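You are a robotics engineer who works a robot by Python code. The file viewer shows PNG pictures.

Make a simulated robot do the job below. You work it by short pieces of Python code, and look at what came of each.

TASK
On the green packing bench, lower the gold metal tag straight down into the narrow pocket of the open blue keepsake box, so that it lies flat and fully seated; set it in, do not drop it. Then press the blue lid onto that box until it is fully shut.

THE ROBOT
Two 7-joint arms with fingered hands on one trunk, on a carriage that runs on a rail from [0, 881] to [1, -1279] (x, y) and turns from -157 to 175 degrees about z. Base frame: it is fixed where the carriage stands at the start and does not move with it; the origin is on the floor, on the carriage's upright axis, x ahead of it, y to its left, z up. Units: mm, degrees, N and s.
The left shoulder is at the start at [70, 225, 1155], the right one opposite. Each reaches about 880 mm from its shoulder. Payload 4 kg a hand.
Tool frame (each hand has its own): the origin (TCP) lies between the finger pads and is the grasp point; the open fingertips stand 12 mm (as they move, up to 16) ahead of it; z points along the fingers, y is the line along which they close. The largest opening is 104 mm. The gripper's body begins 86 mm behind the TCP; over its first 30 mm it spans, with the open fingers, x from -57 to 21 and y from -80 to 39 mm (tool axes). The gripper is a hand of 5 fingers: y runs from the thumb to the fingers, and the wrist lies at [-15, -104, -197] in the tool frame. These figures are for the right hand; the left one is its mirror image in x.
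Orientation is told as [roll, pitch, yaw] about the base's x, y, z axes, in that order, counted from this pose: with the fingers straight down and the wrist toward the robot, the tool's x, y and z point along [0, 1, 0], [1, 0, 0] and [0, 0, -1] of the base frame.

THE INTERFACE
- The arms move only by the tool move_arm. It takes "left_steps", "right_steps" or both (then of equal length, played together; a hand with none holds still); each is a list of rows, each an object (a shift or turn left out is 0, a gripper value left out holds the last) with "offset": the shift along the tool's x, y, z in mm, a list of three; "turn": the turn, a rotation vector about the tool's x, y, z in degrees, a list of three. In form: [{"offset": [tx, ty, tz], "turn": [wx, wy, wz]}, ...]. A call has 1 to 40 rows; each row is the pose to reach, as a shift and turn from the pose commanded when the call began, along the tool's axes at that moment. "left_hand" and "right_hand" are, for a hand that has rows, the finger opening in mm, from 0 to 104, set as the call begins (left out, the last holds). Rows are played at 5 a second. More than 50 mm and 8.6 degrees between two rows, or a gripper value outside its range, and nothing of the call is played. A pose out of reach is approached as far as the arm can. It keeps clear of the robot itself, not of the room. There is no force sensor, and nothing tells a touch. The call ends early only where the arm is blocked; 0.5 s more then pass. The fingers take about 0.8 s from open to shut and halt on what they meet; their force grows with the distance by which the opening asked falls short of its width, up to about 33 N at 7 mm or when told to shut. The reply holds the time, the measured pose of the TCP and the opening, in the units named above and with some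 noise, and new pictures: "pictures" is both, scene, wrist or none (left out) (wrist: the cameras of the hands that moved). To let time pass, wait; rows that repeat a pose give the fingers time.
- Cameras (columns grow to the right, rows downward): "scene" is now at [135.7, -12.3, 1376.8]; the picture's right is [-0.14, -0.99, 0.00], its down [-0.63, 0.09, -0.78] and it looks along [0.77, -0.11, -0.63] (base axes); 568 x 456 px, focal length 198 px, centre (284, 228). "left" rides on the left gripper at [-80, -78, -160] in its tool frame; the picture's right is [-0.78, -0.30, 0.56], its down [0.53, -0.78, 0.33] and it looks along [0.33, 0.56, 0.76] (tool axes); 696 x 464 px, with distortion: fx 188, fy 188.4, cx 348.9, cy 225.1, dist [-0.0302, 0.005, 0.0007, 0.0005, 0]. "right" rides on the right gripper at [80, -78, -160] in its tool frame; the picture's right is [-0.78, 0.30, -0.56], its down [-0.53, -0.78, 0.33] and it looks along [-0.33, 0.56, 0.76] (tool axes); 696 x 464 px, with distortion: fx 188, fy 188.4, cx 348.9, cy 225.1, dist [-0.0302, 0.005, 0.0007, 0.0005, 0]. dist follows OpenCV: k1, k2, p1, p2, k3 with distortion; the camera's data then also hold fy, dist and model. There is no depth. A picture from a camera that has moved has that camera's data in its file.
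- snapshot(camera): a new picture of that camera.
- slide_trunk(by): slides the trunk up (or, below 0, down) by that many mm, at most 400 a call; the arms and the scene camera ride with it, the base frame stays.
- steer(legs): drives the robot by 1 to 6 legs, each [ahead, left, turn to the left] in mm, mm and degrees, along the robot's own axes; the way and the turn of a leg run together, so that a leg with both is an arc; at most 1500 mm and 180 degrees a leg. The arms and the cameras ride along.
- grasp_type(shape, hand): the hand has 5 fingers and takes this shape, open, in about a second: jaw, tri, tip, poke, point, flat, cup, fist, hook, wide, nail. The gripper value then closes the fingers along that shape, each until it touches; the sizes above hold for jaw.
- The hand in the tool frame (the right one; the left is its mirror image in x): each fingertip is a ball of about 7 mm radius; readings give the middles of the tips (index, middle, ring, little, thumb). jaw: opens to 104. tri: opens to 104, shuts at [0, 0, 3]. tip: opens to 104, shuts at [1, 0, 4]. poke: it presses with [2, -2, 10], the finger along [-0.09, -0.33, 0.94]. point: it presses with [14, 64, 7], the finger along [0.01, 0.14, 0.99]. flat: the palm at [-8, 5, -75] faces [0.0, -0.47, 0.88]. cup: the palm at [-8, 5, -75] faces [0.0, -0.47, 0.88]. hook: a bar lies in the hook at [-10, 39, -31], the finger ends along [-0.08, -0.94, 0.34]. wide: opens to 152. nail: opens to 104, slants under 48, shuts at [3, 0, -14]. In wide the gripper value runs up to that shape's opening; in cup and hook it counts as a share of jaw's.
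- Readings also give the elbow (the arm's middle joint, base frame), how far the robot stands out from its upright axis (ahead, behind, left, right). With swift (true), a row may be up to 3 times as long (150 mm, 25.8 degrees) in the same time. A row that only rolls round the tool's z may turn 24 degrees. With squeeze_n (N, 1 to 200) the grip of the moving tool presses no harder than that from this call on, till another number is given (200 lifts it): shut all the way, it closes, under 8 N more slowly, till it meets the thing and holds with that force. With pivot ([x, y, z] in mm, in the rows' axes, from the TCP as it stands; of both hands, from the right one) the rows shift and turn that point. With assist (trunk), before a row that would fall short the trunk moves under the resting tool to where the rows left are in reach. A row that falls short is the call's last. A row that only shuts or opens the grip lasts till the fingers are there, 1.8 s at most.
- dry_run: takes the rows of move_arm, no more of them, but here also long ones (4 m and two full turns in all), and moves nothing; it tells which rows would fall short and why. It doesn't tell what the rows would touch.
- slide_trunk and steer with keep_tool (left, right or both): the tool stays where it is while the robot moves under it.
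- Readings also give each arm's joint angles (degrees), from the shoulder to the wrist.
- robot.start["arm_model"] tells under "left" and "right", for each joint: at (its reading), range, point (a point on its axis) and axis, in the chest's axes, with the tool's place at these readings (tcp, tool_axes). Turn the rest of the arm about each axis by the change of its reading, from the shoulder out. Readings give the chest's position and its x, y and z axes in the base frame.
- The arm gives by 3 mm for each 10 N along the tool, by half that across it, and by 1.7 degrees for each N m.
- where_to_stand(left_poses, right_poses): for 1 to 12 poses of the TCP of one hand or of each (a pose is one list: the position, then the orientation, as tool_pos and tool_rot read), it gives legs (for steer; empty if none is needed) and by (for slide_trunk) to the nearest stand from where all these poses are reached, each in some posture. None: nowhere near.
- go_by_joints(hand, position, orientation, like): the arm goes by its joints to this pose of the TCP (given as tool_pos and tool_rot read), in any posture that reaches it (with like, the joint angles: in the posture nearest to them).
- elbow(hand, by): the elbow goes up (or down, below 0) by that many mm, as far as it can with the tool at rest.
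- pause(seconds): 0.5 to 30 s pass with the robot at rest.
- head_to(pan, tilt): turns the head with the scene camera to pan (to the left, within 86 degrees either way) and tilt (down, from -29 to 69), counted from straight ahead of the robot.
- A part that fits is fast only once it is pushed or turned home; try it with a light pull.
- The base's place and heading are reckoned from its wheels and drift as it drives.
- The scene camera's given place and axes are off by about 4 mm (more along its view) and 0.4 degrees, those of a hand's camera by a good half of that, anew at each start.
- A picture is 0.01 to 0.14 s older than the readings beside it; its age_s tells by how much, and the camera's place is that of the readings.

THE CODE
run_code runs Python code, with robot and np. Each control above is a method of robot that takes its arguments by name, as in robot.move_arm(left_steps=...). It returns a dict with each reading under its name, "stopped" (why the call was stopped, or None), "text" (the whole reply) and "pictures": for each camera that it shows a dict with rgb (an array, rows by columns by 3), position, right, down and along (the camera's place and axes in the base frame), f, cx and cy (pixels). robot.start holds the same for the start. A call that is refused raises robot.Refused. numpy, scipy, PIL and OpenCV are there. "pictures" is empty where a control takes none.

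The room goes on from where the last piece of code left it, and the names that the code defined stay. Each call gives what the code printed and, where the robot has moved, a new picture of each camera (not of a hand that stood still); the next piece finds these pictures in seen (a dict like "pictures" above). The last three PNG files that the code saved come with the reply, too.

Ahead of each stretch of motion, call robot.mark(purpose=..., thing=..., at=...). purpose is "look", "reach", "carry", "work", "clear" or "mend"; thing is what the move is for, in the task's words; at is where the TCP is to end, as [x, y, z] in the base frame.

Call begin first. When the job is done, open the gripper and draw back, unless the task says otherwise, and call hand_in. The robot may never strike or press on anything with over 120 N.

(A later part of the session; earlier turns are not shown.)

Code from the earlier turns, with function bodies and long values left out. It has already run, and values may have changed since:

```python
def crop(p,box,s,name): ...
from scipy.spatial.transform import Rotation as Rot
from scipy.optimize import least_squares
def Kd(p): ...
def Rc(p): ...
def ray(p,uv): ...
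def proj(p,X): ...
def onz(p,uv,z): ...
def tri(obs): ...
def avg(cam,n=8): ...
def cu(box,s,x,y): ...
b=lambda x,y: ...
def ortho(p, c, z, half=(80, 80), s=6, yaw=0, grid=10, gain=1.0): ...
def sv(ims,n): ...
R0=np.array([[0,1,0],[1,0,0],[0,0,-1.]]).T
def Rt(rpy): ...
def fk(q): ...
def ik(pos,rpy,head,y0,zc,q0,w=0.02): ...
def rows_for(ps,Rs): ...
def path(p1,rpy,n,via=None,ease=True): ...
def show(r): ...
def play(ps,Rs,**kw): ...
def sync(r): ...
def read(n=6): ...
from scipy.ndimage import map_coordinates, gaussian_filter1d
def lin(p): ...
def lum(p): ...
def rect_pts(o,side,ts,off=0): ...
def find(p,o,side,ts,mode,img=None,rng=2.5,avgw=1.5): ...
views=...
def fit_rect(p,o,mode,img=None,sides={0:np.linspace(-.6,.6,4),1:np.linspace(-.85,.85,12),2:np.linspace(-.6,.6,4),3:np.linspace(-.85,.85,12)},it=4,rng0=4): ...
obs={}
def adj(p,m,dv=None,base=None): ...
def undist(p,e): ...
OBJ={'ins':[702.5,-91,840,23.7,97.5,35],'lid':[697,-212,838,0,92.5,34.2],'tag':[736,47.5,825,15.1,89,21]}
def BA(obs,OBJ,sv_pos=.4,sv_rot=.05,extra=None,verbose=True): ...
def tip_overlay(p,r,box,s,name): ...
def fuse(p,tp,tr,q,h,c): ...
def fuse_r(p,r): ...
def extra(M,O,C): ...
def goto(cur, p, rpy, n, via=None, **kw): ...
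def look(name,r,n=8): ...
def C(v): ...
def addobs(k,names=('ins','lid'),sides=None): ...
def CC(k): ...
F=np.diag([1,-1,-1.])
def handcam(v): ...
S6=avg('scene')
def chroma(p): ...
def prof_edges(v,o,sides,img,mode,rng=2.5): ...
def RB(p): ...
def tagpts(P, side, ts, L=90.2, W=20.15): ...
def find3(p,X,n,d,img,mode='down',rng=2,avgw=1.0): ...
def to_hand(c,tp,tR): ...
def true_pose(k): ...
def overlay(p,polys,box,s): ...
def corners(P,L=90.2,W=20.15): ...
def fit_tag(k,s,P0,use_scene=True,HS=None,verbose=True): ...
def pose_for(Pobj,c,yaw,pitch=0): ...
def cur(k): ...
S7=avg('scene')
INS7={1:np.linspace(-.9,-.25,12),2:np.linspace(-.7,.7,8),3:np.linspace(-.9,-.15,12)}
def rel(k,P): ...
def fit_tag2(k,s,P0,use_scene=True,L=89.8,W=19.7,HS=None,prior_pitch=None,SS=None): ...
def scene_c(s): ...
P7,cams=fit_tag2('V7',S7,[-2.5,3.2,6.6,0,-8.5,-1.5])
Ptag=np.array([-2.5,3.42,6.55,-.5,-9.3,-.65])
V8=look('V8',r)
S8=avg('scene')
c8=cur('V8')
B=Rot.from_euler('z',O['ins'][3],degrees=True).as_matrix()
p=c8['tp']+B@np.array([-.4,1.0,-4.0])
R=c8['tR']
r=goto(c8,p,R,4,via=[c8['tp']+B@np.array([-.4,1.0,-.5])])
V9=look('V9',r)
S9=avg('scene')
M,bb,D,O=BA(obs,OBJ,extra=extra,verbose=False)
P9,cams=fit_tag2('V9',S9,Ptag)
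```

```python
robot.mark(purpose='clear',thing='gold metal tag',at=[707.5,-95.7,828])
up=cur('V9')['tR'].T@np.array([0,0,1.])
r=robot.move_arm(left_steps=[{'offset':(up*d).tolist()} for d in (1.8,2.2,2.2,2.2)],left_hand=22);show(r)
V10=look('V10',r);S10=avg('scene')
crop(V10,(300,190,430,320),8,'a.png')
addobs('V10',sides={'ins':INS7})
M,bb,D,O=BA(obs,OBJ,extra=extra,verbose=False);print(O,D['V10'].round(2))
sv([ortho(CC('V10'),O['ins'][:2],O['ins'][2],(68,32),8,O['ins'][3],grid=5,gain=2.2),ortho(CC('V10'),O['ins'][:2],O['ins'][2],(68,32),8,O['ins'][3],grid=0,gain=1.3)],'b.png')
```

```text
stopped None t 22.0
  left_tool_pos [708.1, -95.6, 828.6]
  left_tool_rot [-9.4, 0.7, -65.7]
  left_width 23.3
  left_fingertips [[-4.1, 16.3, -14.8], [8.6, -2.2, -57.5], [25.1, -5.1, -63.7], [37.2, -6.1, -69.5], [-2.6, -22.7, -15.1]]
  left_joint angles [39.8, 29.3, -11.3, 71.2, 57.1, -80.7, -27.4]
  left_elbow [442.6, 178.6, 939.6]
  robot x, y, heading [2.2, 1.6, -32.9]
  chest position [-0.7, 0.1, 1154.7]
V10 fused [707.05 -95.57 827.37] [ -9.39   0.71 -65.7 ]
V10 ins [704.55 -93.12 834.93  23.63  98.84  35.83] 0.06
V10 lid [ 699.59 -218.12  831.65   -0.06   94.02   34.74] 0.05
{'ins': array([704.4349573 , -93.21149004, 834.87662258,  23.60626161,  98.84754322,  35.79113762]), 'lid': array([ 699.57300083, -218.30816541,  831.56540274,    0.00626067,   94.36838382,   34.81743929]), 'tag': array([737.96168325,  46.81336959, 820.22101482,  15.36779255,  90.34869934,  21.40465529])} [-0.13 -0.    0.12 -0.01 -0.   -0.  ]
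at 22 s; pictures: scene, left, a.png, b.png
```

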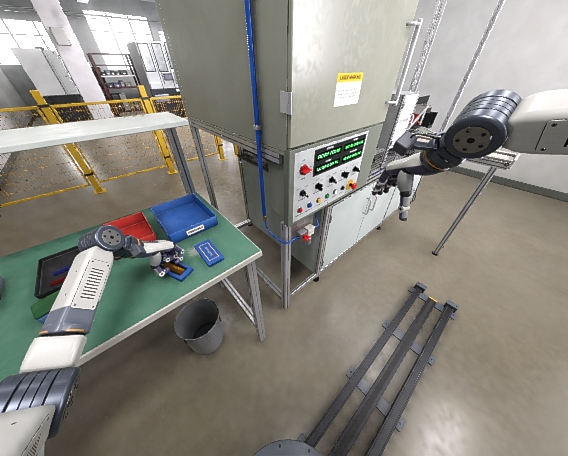

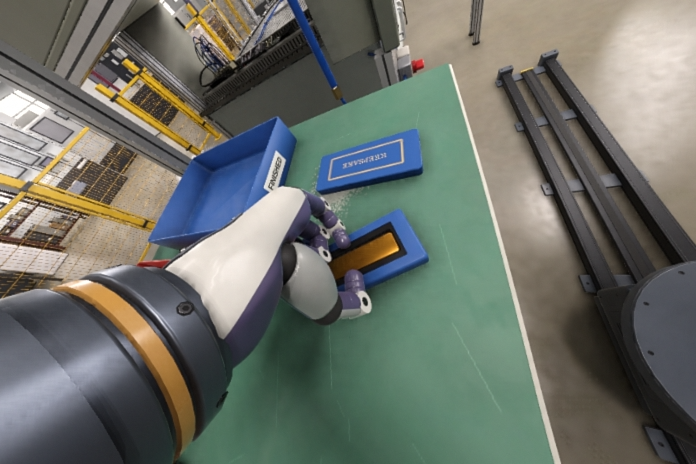

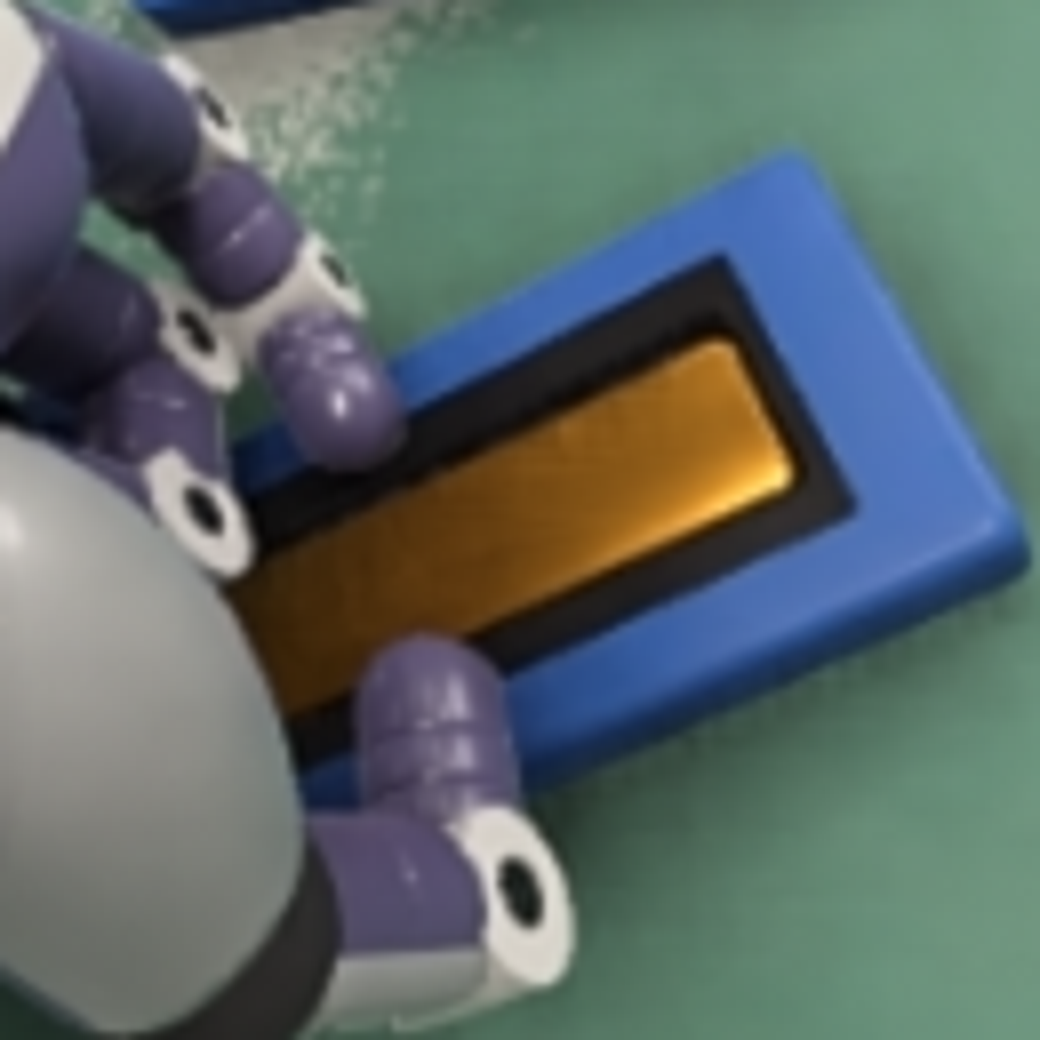

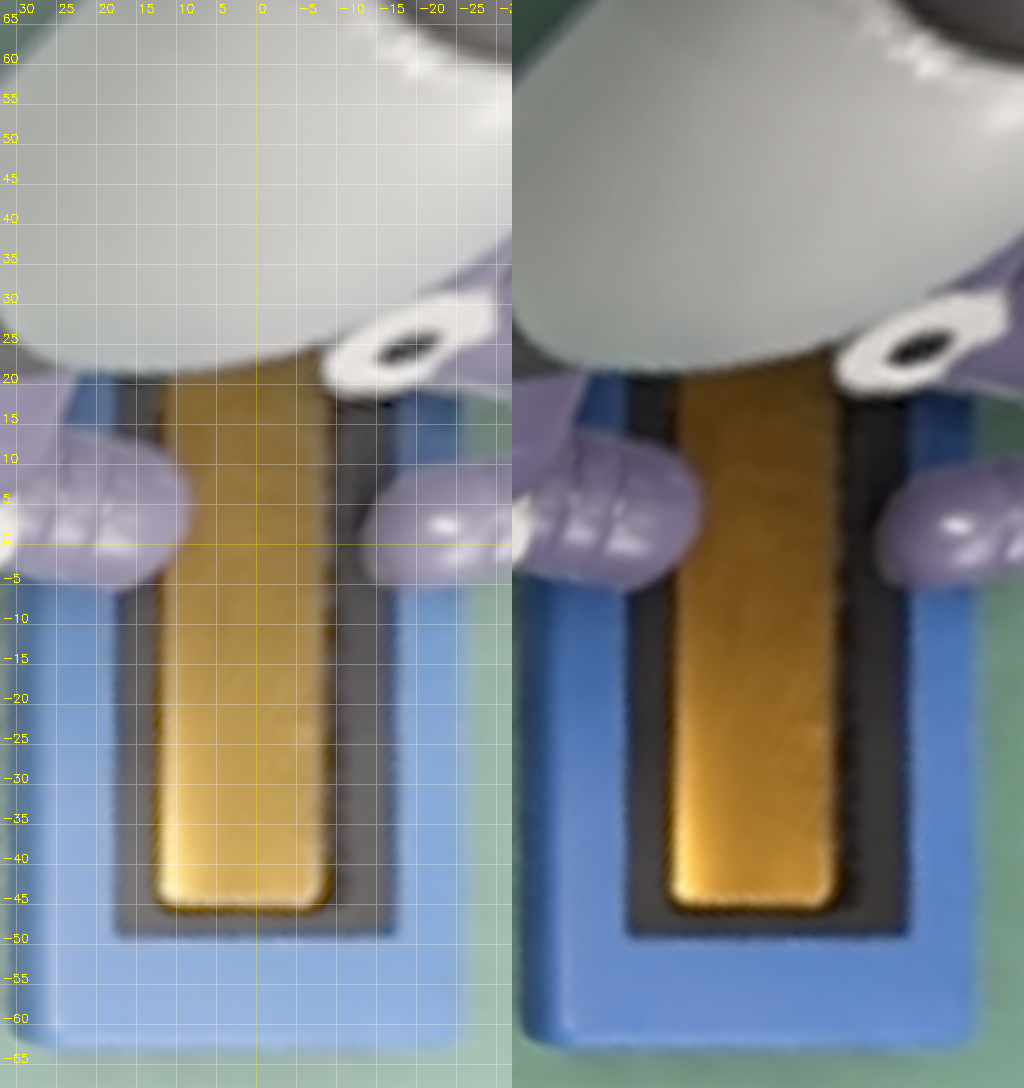

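```python
c=cur('V10');p=np.array([O['lid'][0],O['lid'][1],872])
robot.mark(purpose='reach',thing='blue lid',at=p.round(1).tolist())
r=goto(c,p,[0,0,-90],9,via=[c['tp']+[0,0,45],c['tp']+[0,-10,55],[p[0],p[1]+25,885]])
r=robot.grasp_type(shape='tri',hand='left');show(r)
V11=look('V11',r);S11=avg('scene')
c=C(V11)
sv([ortho(c,O['ins'][:2],O['ins'][2],(75,40),7,O['ins'][3],grid=5,gain=1.6),ortho(c,O['lid'][:2],O['lid'][2],(75,40),7,0,grid=5),ortho(CC('V10'),O['lid'][:2],O['lid'][2],(75,40),7,0,grid=5)],'a.png')
```

```text
stopped None t 24.2
  left_tool_pos [698.8, -217.7, 872.8]
  left_tool_rot [0.2, 0.0, -89.7]
  left_width 22.2
  left_fingertips [[-2.8, 18.3, -12.0], [9.3, -2.8, -46.9], [24.5, -6.3, -55.2], [36.2, -8.6, -61.2], [-1.6, -19.9, -15.4]]
  left_joint angles [56.7, 17.9, -22.3, 55.8, 57.1, -81.9, -47.2]
  left_elbow [471.4, 80.2, 990.9]
  robot x, y, heading [2.2, 1.6, -32.9]
  chest position [0.3, 0.3, 1154.5]
stopped None t 25.1
  left_tool_pos [699.6, -218.6, 871.1]
  left_tool_rot [0.2, 0.0, -89.6]
  left_width 97.7
  left_fingertips [[-8.1, 56.0, 4.1], [8.6, 56.0, 5.4], [24.5, -6.3, -55.2], [36.2, -8.6, -61.2], [-1.2, -57.5, 2.2]]
  left_joint angles [56.6, 17.9, -22.2, 56.0, 57.1, -81.9, -47.1]
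  left_elbow [471.7, 81.1, 992.7]
  robot x, y, heading [2.2, 1.6, -32.9]
  chest position [0.2, 0.5, 1154.5]
V11 fused [ 699.8  -218.16  870.97] [  0.11  -0.04 -89.69]
at 26 s; pictures: scene, left, a.png
```

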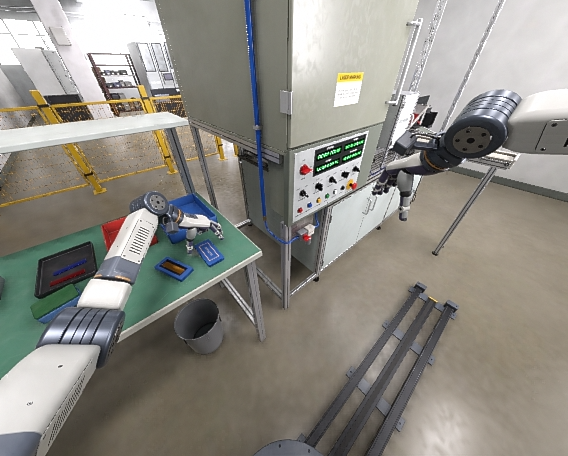

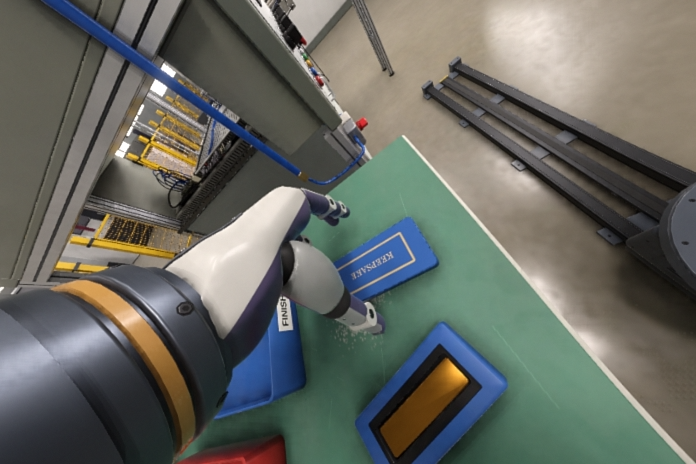

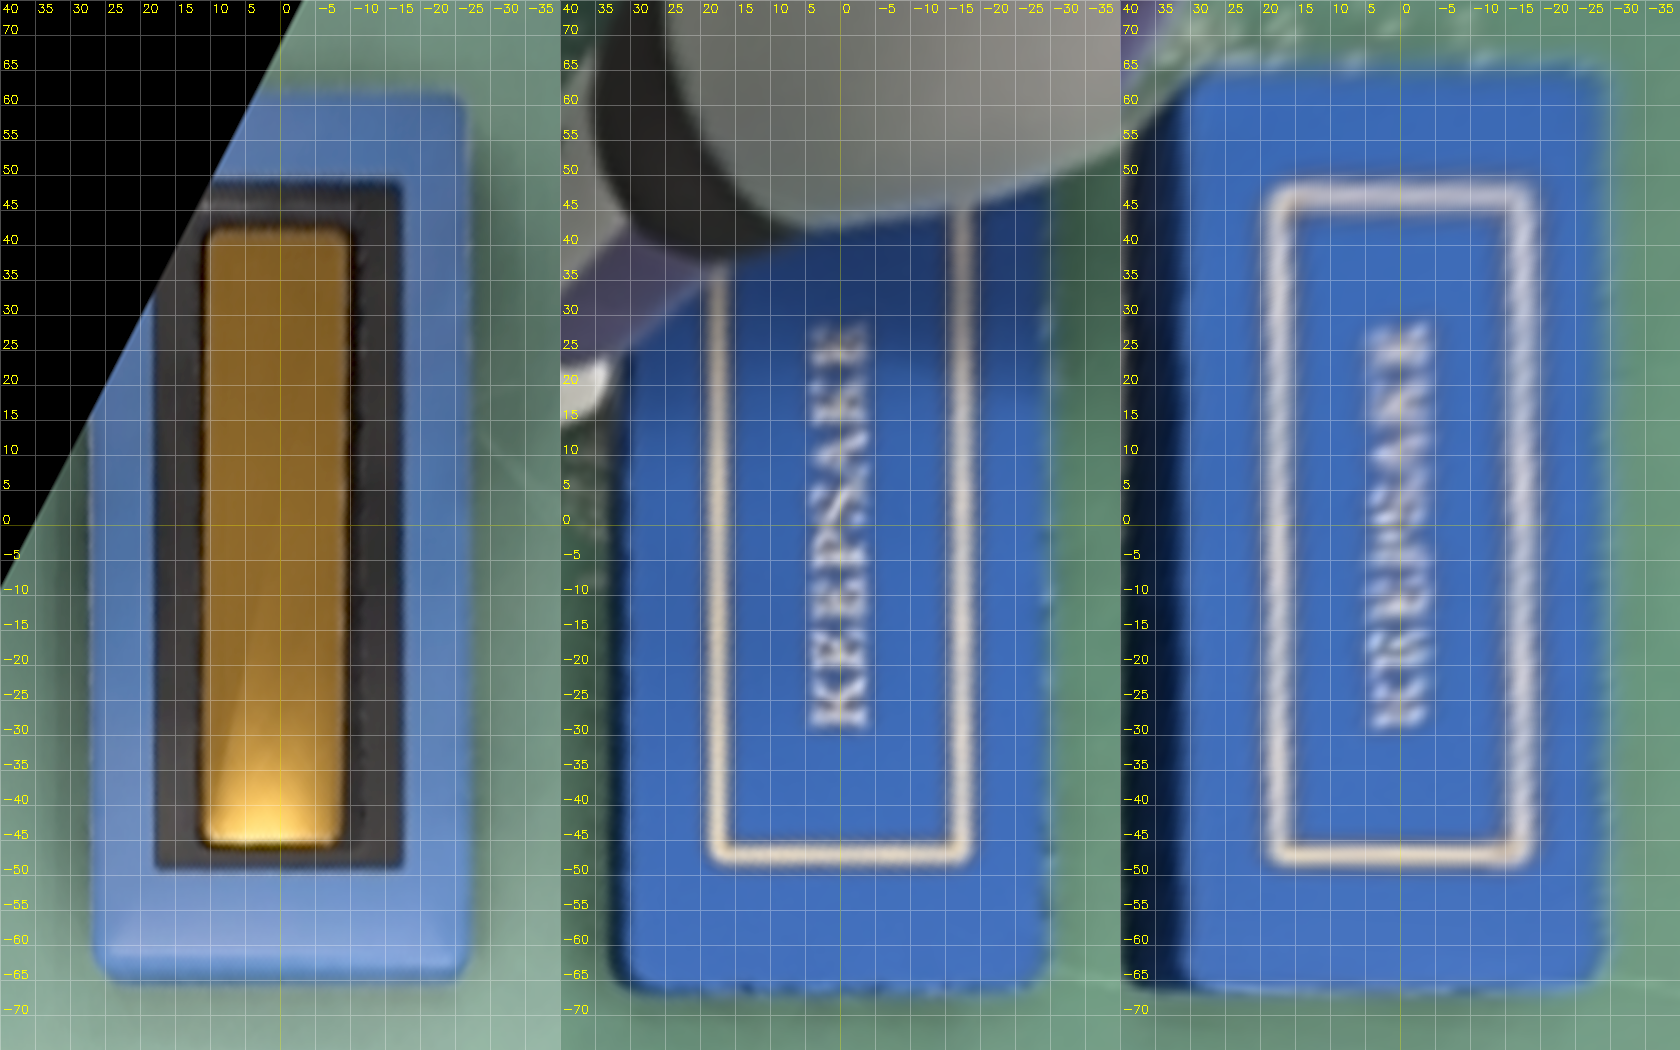

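```python
addobs('V11',sides={'ins':{0:np.linspace(-.7,.2,5),1:np.linspace(-.9,.4,12),2:np.linspace(-.7,.7,8),3:np.linspace(-.9,.9,12)},'lid':{1:np.linspace(-.9,.3,12),2:np.linspace(-.7,.7,8),3:np.linspace(-.9,.3,12)}})
M,bb,D,O=BA(obs,OBJ,extra=extra)
def boxcam(c,o):
    B=Rot.from_euler('z',o[3],degrees=True).as_matrix();q=dict(c);q['position']=B.T@(c['position']-o[:3]);q['right'],q['down'],q['along']=Rc(c)@B;return q
# tag pose in the box frame from V10 + V11
cams=[(boxcam(CC('V10'),O['ins']),lum(V10),{1:np.r_[np.linspace(-.9,-.2,10)],3:np.linspace(-.9,.3,14),2:np.linspace(-.6,.6,5)}),
      (boxcam(CC('V11'),O['ins']),lum(V11),{0:np.linspace(-.6,.6,5),1:np.linspace(-.9,.9,16),3:np.linspace(-.9,.9,16),2:np.linspace(-.6,.6,5)})]
P=np.array([0,0,-3.3,0,0,0.])
for it in range(4):
    E=[{sd:undist(c,find3(c,*tagpts(P,sd,ts,89.8,19.8),img,rng=1.5)) for sd,ts in T.items()} for c,img,T in cams]
    def f(x):
        r=[]
        for (c,img,T),e in zip(cams,E):
            R=Rc(c)
            for sd,u in e.items():
                X,n,d=tagpts(x,sd,[0],x[6],x[7]);l=np.cross(R@(X[0]-c['position']),R@d);l/=np.hypot(l[0],l[1]);r.append(u@l*190/.12/np.sqrt(len(u)/2))
        return np.concatenate(r)
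    q=least_squares(f,np.r_[P,89.8,19.8],loss='soft_l1');P=q.x[:6]
print('tag in box',q.x.round(2),np.sqrt(np.diag(np.linalg.inv(q.jac.T@q.jac))).round(2))
crop(V11,(340,310,520,464),6,'a.png');crop(V10,(305,115,440,205),9,'b.png')
for k in ['V10','V11','V4']:print(k,'cam in lid frame',boxcam(CC(k),O['lid'])['position'].round(1),'box frame',boxcam(CC(k),O['ins'])['position'].round(1))
sv([ortho(CC('V10'),O['lid'][:2],O['lid'][2],(75,45),6,0,grid=5,gain=1.4),ortho(CC('V4'),O['ins'][:2],O['ins'][2],(75,50),6,O['ins'][3],grid=5,gain=1.4),ortho(CC('V11'),O['ins'][:2],O['ins'][2],(75,40),6,O['ins'][3],grid=5,gain=1.2)],'c.png')
```

```text
V11 ins [704.38 -93.04 834.88  23.71  98.87  35.94] 0.03
V11 lid [ 699.67 -218.31  831.57   -0.03   94.37   34.87] 0.02
cost 56.61462139147319 base [-0.59  0.55 -0.04]
left [ 1.28  1.22  4.39  0.02 -0.02 -0.07] [0.4  0.45 1.07 0.07 0.06 0.07]
right [ 0.57 -0.32  0.89  0.13 -0.07  0.07] [1.16 1.07 1.43 0.13 0.13 0.09]
scene [-1.02  0.57 13.63 -0.04  0.03 -0.16] [2.46 2.38 2.59 0.18 0.18 0.15]
L0 [ 0.05  0.29 -0.28  0.03  0.    0.  ]
R0 [ 0.02 -0.04  0.1  -0.01 -0.   -0.01]
S0 [ 0.    0.1  -0.01  0.    0.02 -0.01]
V0 [-0.1  -0.36 -0.1  -0.01 -0.01 -0.01]
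V1 [-0.1   0.11  0.03  0.    0.    0.  ]
V2 [-0.19  0.2   0.27 -0.02 -0.    0.01]
S1 [-0.03 -0.09 -0.03 -0.   -0.02  0.  ]
R1 [ 0.02 -0.   -0.09  0.02 -0.    0.01]
V3 [ 0.05  0.11 -0.02  0.01  0.01  0.01]
V4 [0.09 0.23 0.13 0.01 0.02 0.02]
V5 [-0.12 -0.44  0.17 -0.02 -0.01 -0.01]
V6 [-0.02  0.13 -0.19  0.01 -0.   -0.  ]
V7 [ 0.7  -0.02 -0.28  0.02  0.01 -0.01]
V8 [ 0.38 -0.3   0.01 -0.    0.02  0.01]
V9 [-0.44  0.01  0.19 -0.02 -0.01 -0.01]
V10 [-0.14  0.02  0.16 -0.01  0.    0.  ]
V11 [ 0.02 -0.06 -0.08 -0.01 -0.01 -0.02]
ins [704.45 -93.2  834.85  23.63  98.82  35.83] [0.53 0.52 1.07 0.11 0.16 0.09]
lid [ 699.6  -218.34  831.53   -0.     94.37   34.84] [0.55 0.64 1.12 0.14 0.18 0.12]
tag [737.96  46.82 820.23  15.37  90.31  21.4 ] [0.66 0.53 1.16 0.42 0.43 0.21]
tag in box [-1.04  0.68 -1.53  0.99 -0.23 -0.53 87.76 20.03] [0.19 0.04 0.22 0.76 0.48 0.08 0.43 0.07]
V10 cam in lid frame [-70.9 169.3 162.8] box frame [-51.7  70.8 159.5]
V11 cam in lid frame [-79.   76.4 194.3] box frame [-96.3 -11.1 191. ]
V4 cam in lid frame [-54.  318.3 136.1] box frame [ 23.5 200.5 132.8]
at 26 s; pictures: a.png, b.png, c.png
```

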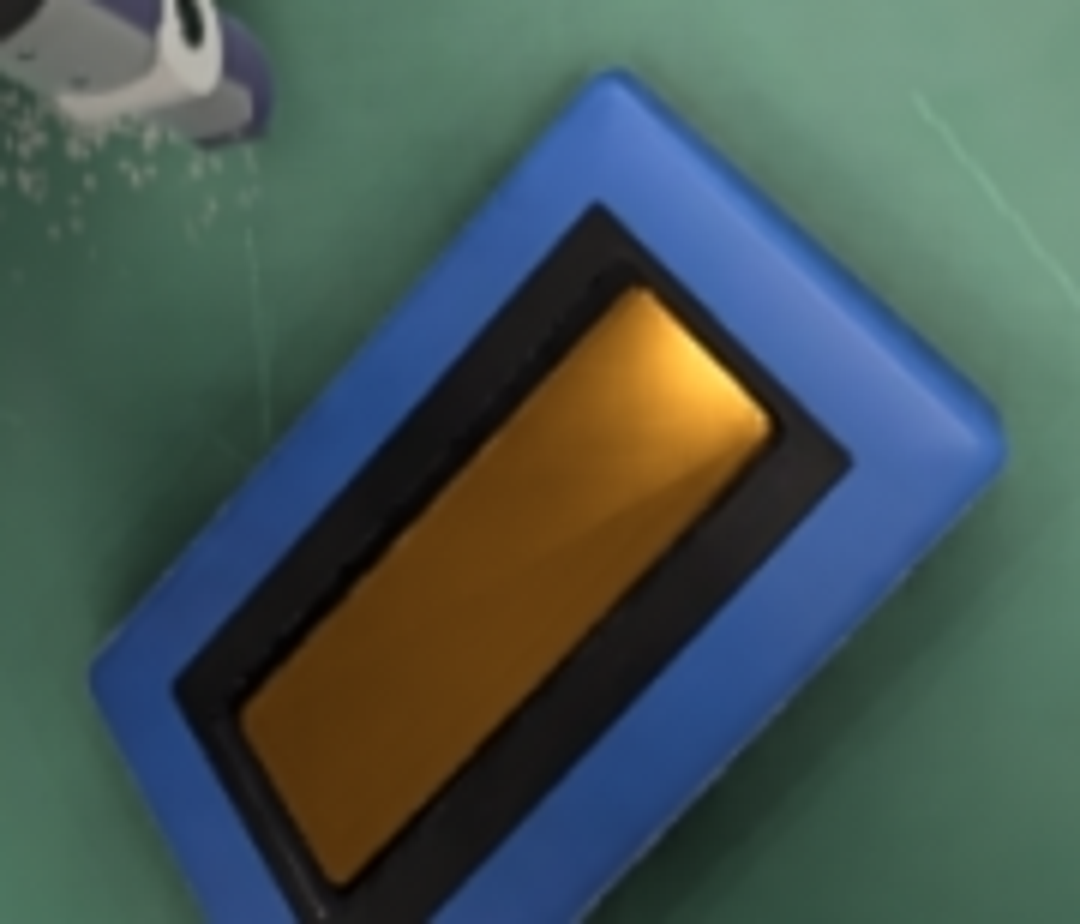

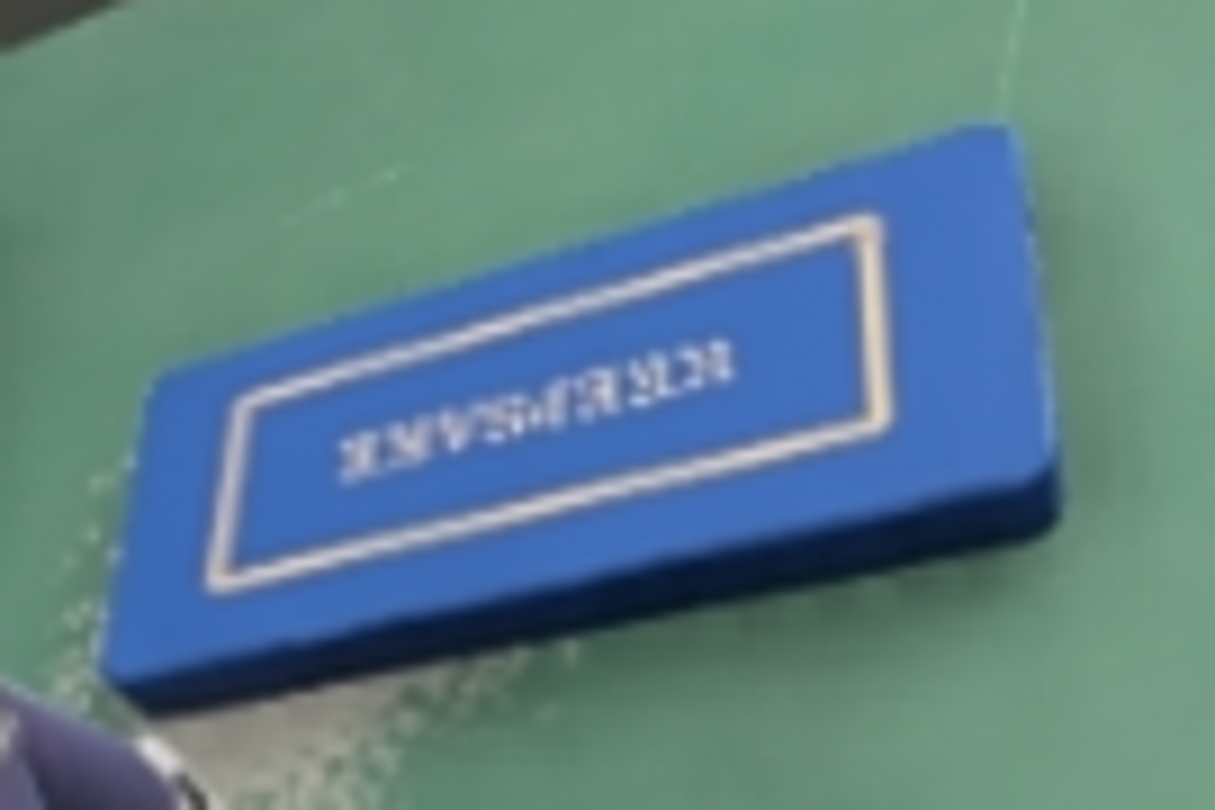

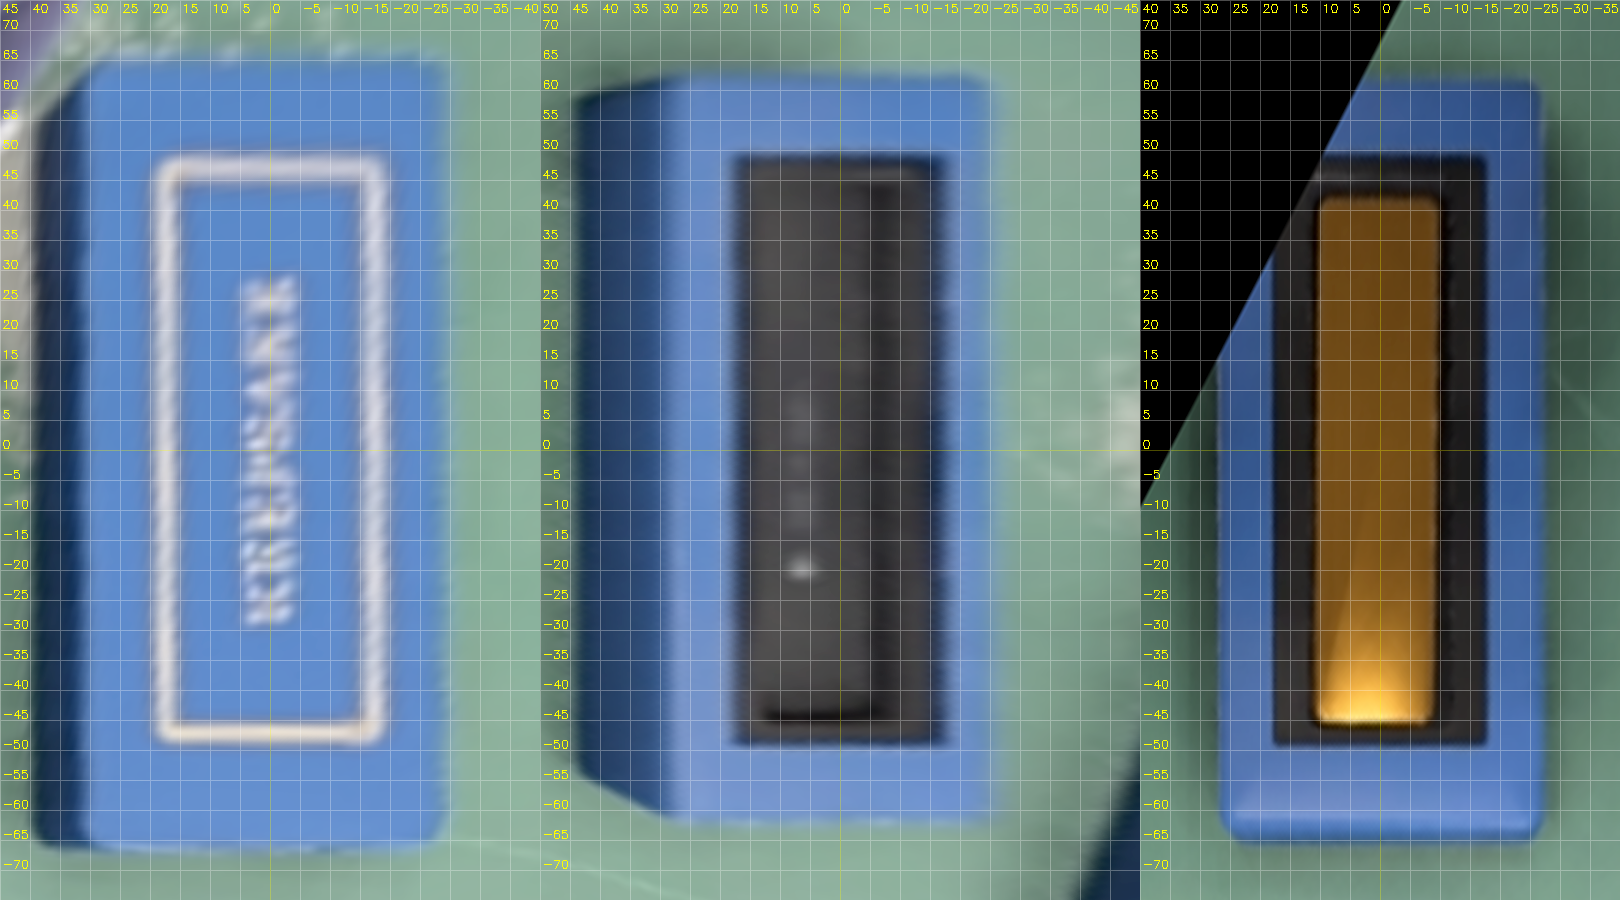

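```python
p=np.array([O['lid'][0]+.3,O['lid'][1],841])
robot.mark(purpose='reach',thing='blue lid',at=p.round(1).tolist())
r=goto(cur('V11'),p,[0,0,-90],4,left_hand=72,squeeze_n=20)
V12=look('V12',r)
crop(V12,(290,170,470,340),6,'a.png')
LS={1:np.linspace(-.9,0,12),2:np.linspace(-.7,.7,8),3:np.linspace(-.9,.3,12)}
addobs('V12',('lid',),sides={'lid':LS})
```

```text
stopped None t 27.6
  left_tool_pos [700.6, -218.5, 840.9]
  left_tool_rot [0.0, 0.0, -90.2]
  left_width 73.1
  left_fingertips [[-8.3, 43.0, 4.6], [9.0, 43.2, 3.8], [24.5, -6.3, -55.2], [35.9, -9.4, -62.1], [-0.2, -44.0, 2.2]]
  left_joint angles [55.2, 17.2, -22.3, 52.9, 57.1, -79.1, -50.3]
  left_elbow [467.5, 80.3, 982.9]
  robot x, y, heading [2.2, 1.6, -32.9]
  chest position [0.3, 0.5, 1154.6]
V12 fused [ 701.01 -217.94  840.98] [  0.02   0.02 -90.21]
V12 lid [ 700.36 -217.43  831.53   -0.01   94.35   34.9 ] 0.03
at 28 s; pictures: scene, left, a.png
```

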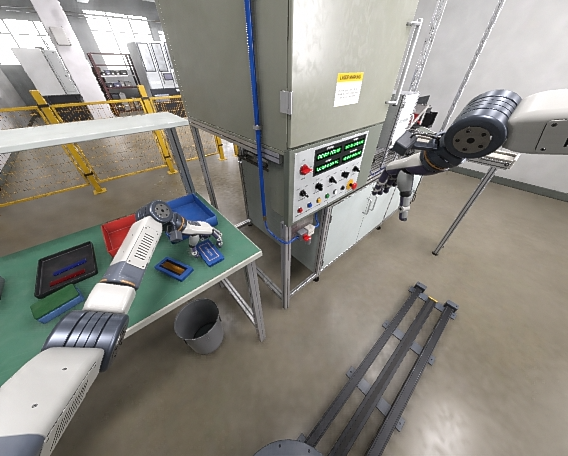

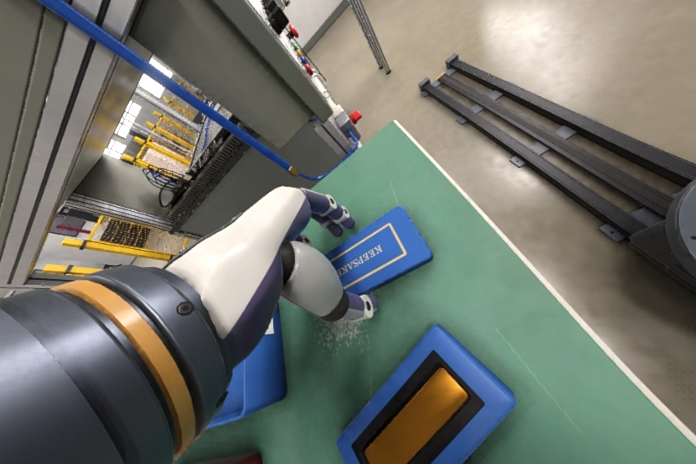

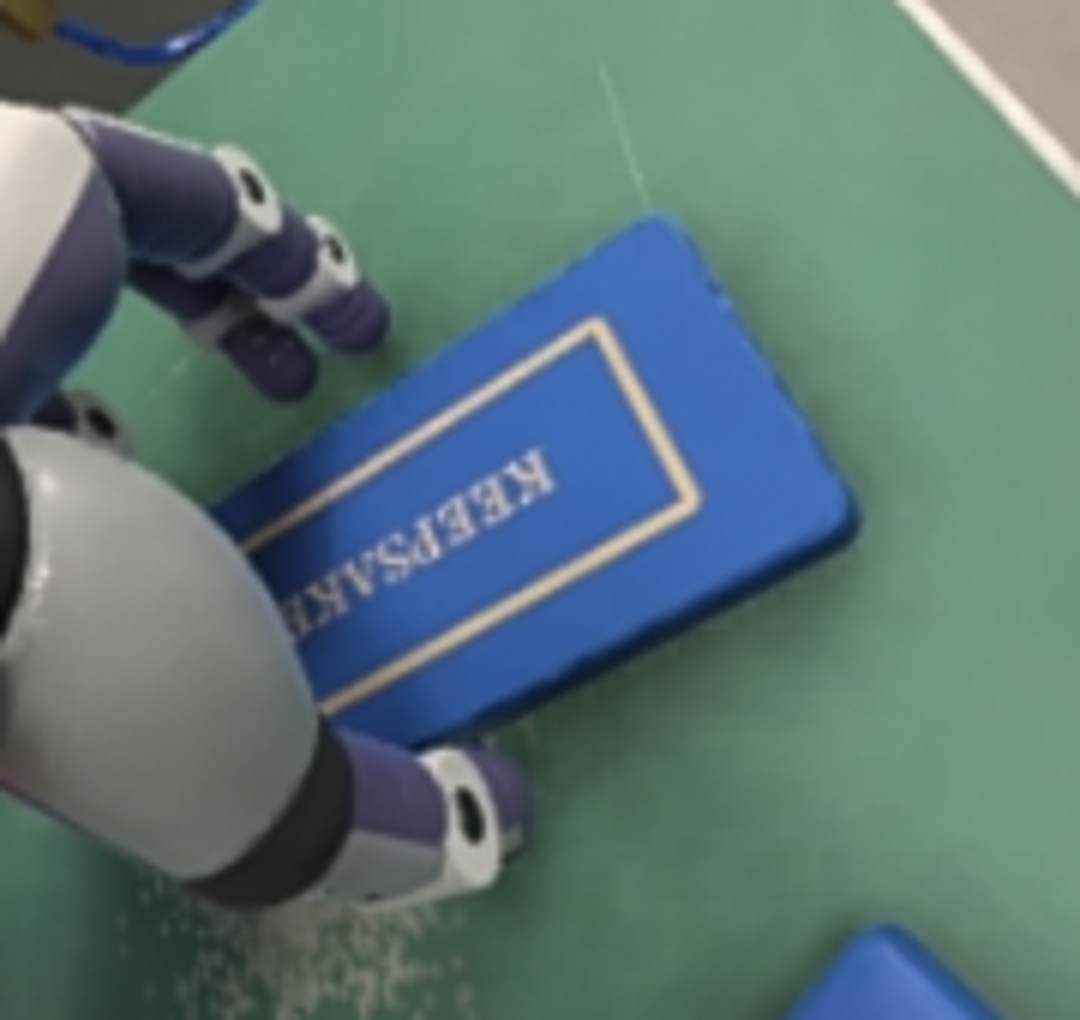

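```python
addobs('V12',('ins',),sides={'ins':{1:np.linspace(-.9,0,10),2:np.linspace(-.7,.7,8),3:np.linspace(-.9,.6,12)}})
M,bb,D,O=BA(obs,OBJ,extra=extra,verbose=False);print(O,cur('V12')['tp'])
p=np.array([O['lid'][0]+.1,O['lid'][1]-.3,830.8]);R=Rot.from_rotvec([-1,0,0],degrees=True).as_matrix()@Rt([0,0,-90])
robot.mark(purpose='reach',thing='blue lid',at=p.round(1).tolist())
r=goto(cur('V12'),p,R,3)
V13=look('V13',r)
r=robot.move_arm(left_steps=[{'offset':[0,0,0]}],left_hand=0,squeeze_n=20);show(r)
V14=look('V14',r)
crop(V14,(290,170,470,340),6,'a.png')
```

```text
V12 ins [705.14 -92.05 834.85  23.71  98.8   36.02] 0.02
{'ins': array([704.5405935 , -93.0968014 , 835.07164286,  23.66949417,  98.72545625,  35.82228285]), 'lid': array([ 699.7561135 , -218.10823884,  831.8060781 ,    0.017444  ,   94.26630514,   34.80866699]), 'tag': array([737.92622409,  46.82622556, 820.492861  ,  15.39771146,  90.2087462 ,  21.3698718 ])} [ 700.52400111 -218.76034246  840.71206249]
stopped None t 28.5
  left_tool_pos [699.6, -219.4, 832.2]
  left_tool_rot [-0.2, -1.1, -89.8]
  left_width 73.0
  left_fingertips [[-8.3, 43.0, 4.6], [9.0, 43.2, 3.8], [24.5, -6.3, -55.2], [35.8, -7.7, -61.1], [-0.2, -44.0, 2.2]]
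  left_joint angles [53.8, 17.3, -21.7, 53.1, 57.6, -77.7, -50.8]
  left_elbow [460.6, 79.0, 976.3]
  robot x, y, heading [2.2, 1.6, -32.9]
  chest position [0.1, 0.6, 1154.6]
V13 fused [ 699.78 -217.93  831.23] [ -0.25  -1.09 -89.75]
stopped None t 29.9
  left_tool_pos [699.6, -219.5, 832.3]
  left_tool_rot [-0.2, -1.0, -89.8]
  left_width 59.6
  left_fingertips [[-8.7, 35.4, 5.0], [8.8, 35.5, 4.3], [24.5, -6.3, -55.2], [35.8, -7.7, -61.1], [0.3, -39.6, 3.3]]
  left_joint angles [53.9, 17.2, -21.7, 53.0, 57.5, -77.7, -50.8]
  left_elbow [462.0, 77.3, 980.1]
  robot x, y, heading [2.2, 1.6, -32.9]
  chest position [0.1, 0.5, 1154.5]
V14 fused [ 699.83 -218.35  831.41] [ -0.23  -1.03 -89.76]
at 30 s; pictures: scene, left, a.png
```

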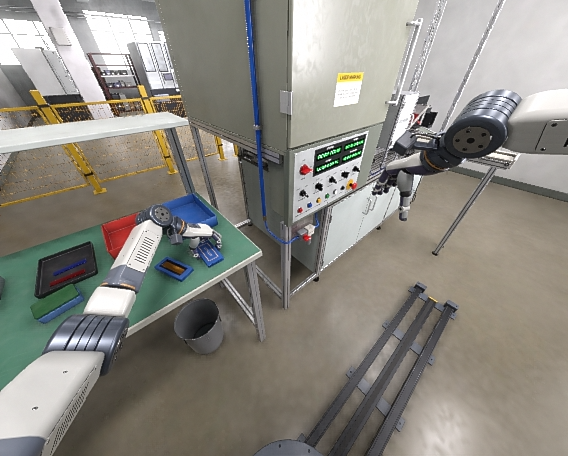

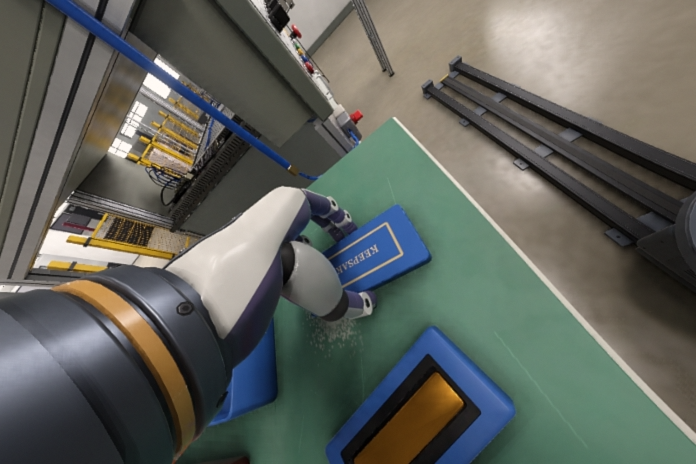

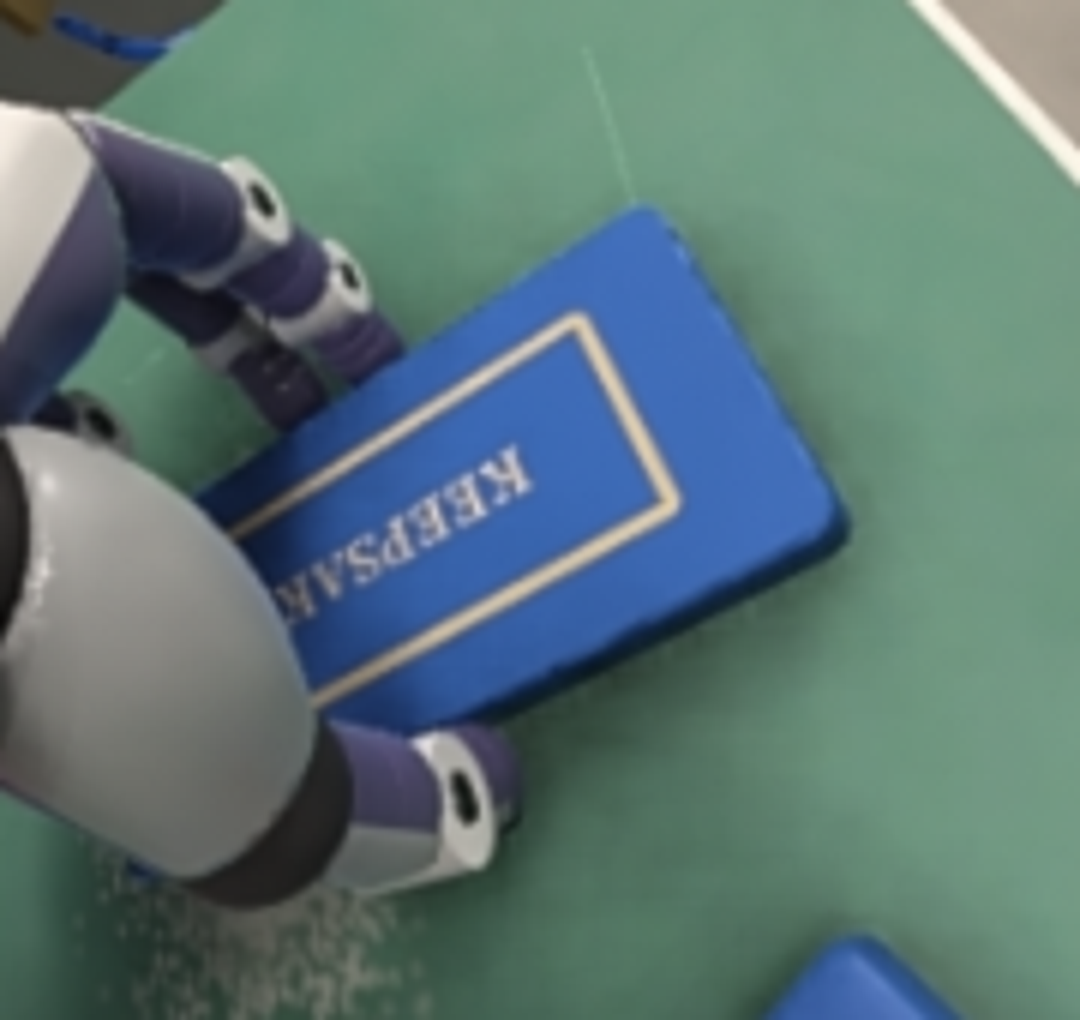

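```python
IS={1:np.linspace(-.9,-.15,10),2:np.linspace(-.7,.7,8),3:np.linspace(-.9,.4,12)}
addobs('V13',sides={'ins':IS,'lid':LS});addobs('V14',('ins',),sides={'ins':IS})
M,bb,D,O=BA(obs,OBJ,extra=extra,verbose=False);print(O,D['V13'].round(2),D['V14'].round(2))
def find_r(p,X,n,d,img,rng=2,avgw=1.2):
    out=[]
    for x in X:
        a=proj(p,x)[0];tn=proj(p,x+d)[0]-a;tn/=np.linalg.norm(tn);nn=np.array([-tn[1],tn[0]])
        s=np.arange(-rng-1,rng+1.01,.02)
        Pp=a[None,None]+s[:,None,None]*nn+np.linspace(-avgw,avgw,7)[None,:,None]*tn
        g=gaussian_filter1d(map_coordinates(img,[Pp[...,1],Pp[...,0]],order=3).mean(1),25)[50:-50];i=np.argmax(g)
        if 0<i<len(g)-1: out.append(a+s[50+i]*nn)
    return np.array(out).reshape(-1,2)
LL,LW=O['lid'][4:6]
def fit_lid(cams,P0,prior=None,it=4):
    P=np.array(P0,float)
    for k in range(it):
        E=[{sd:undist(c,find_r(c,*tagpts(P,sd,ts,LL,LW),img,rng=3.5 if k==0 and sg<.15 else 1.5)) for sd,ts in T.items()} for c,img,T,sg in cams]
        def f(x):
            r=[]
            for (c,img,T,sg),e in zip(cams,E):
                R=Rc(c)
                for sd,u in e.items():
                    X,n,d=tagpts(x,sd,[0],LL,LW);l=np.cross(R@(X[0]-c['position']),R@d);l/=np.hypot(l[0],l[1]);r.append(u@l*190/sg/np.sqrt(len(u)/2))
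            if prior is not None: r.append((x-prior[0])/prior[1])
            return np.concatenate(r)
        q=least_squares(f,P,loss='soft_l1');P=q.x
    print('  lid',P.round(2),'sd',np.sqrt(np.diag(np.linalg.inv(q.jac.T@q.jac+1e-9*np.eye(6)))).round(2),'cost',round(q.cost,2))
    return P
LH={1:np.linspace(-.9,.25,20),2:np.linspace(-.75,.75,10),3:np.linspace(-.9,.5,20)}
tp,tR=true_pose('V14');H=tR@F
P0=np.r_[H.T@(O['lid'][:3]+[0,1.5,0]-tp),Rot.from_matrix(H.T).as_euler('xyz',degrees=True)];print('flat',P0.round(2))
Pl14=fit_lid([(handcam(V14),lum(V14),LH,.06)],P0,(P0,np.array([3,3,.3,.2,.2,3])))
_=fit_lid([(handcam(V14),lum(V14),LH,.06)],P0)
p,R=pose_for(Pl14,[O['ins'][0],O['ins'][1],O['ins'][2]+12.5+8],O['ins'][3]);print(p,Rot.from_matrix(R@R0.T).as_euler('xyz',degrees=True))
robot.mark(purpose='carry',thing='blue lid',at=p.round(1).tolist())
c=cur('V14')
r=goto(c,p,R,11,via=[c['tp']+[0,0,42],c['tp']+[0,10,50],[p[0],p[1]-20,875]])
V15=look('V15',r);S15=avg('scene')
crop(V15,(290,170,470,340),6,'a.png');crop(S15,(140,235,205,295),14,'b.png')
Pl15=fit_lid([(handcam(V15),lum(V15),LH,.06)],Pl14)
```

```text
V13 ins [704.48 -92.8  835.07  23.71  98.72  35.81] 0.02
V13 lid [ 699.68 -217.55  831.81   -0.     94.27   34.69] 0.03
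V14 ins [704.54 -93.06 835.07  23.69  98.73  35.82] 0.02
{'ins': array([704.57157564, -93.07410543, 835.0430872 ,  23.67158507,  98.70421463,  35.82101515]), 'lid': array([ 699.77427874, -218.02223371,  831.78159672,    0.00297739,   94.23782816,   34.78499952]), 'tag': array([737.96055754,  46.81892857, 820.47962274,  15.3961908 ,  90.20028197,  21.36545434])} [-0.   -0.22  0.23 -0.01  0.01  0.  ] [-0.01  0.03  0.01  0.   -0.   -0.  ]
flat [-0.04  1.79  0.39  1.03 -0.23 -0.24]
  lid [ 0.03  2.39  0.27  1.09 -0.24 -0.44] sd [0.07 0.13 0.26 0.18 0.19 0.12] cost 0.73
  lid [ 0.13  2.14 -0.27  0.77 -0.16 -0.49] sd [0.61 1.62 3.58 2.54 0.89 0.43] cost 0.42
[705.51711811 -95.26993538 855.31562593] [ -0.24903434  -1.09122589 -65.88976453]
stopped None t 32.6
  left_tool_pos [705.9, -94.6, 855.2]
  left_tool_rot [-0.1, -1.2, -65.8]
  left_width 52.0
  left_fingertips [[-8.4, 32.9, 4.4], [8.2, 33.8, 4.2], [25.2, -4.5, -64.7], [36.9, -5.9, -71.4], [0.0, -36.2, 3.2]]
  left_joint angles [37.7, 31.4, -12.6, 81.8, 52.1, -79.4, -24.2]
  left_elbow [438.5, 192.5, 932.9]
  robot x, y, heading [2.2, 1.6, -32.9]
  chest position [0.2, 0.4, 1154.6]
V15 fused [705.75 -94.71 855.05] [ -0.14  -1.09 -65.9 ]
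  lid [ 0.32  1.55 -0.08  0.06  1.36 -0.28] sd [0.5  1.43 3.08 2.21 0.88 0.44] cost 0.34
at 33 s; pictures: scene, left, a.png, b.png
```

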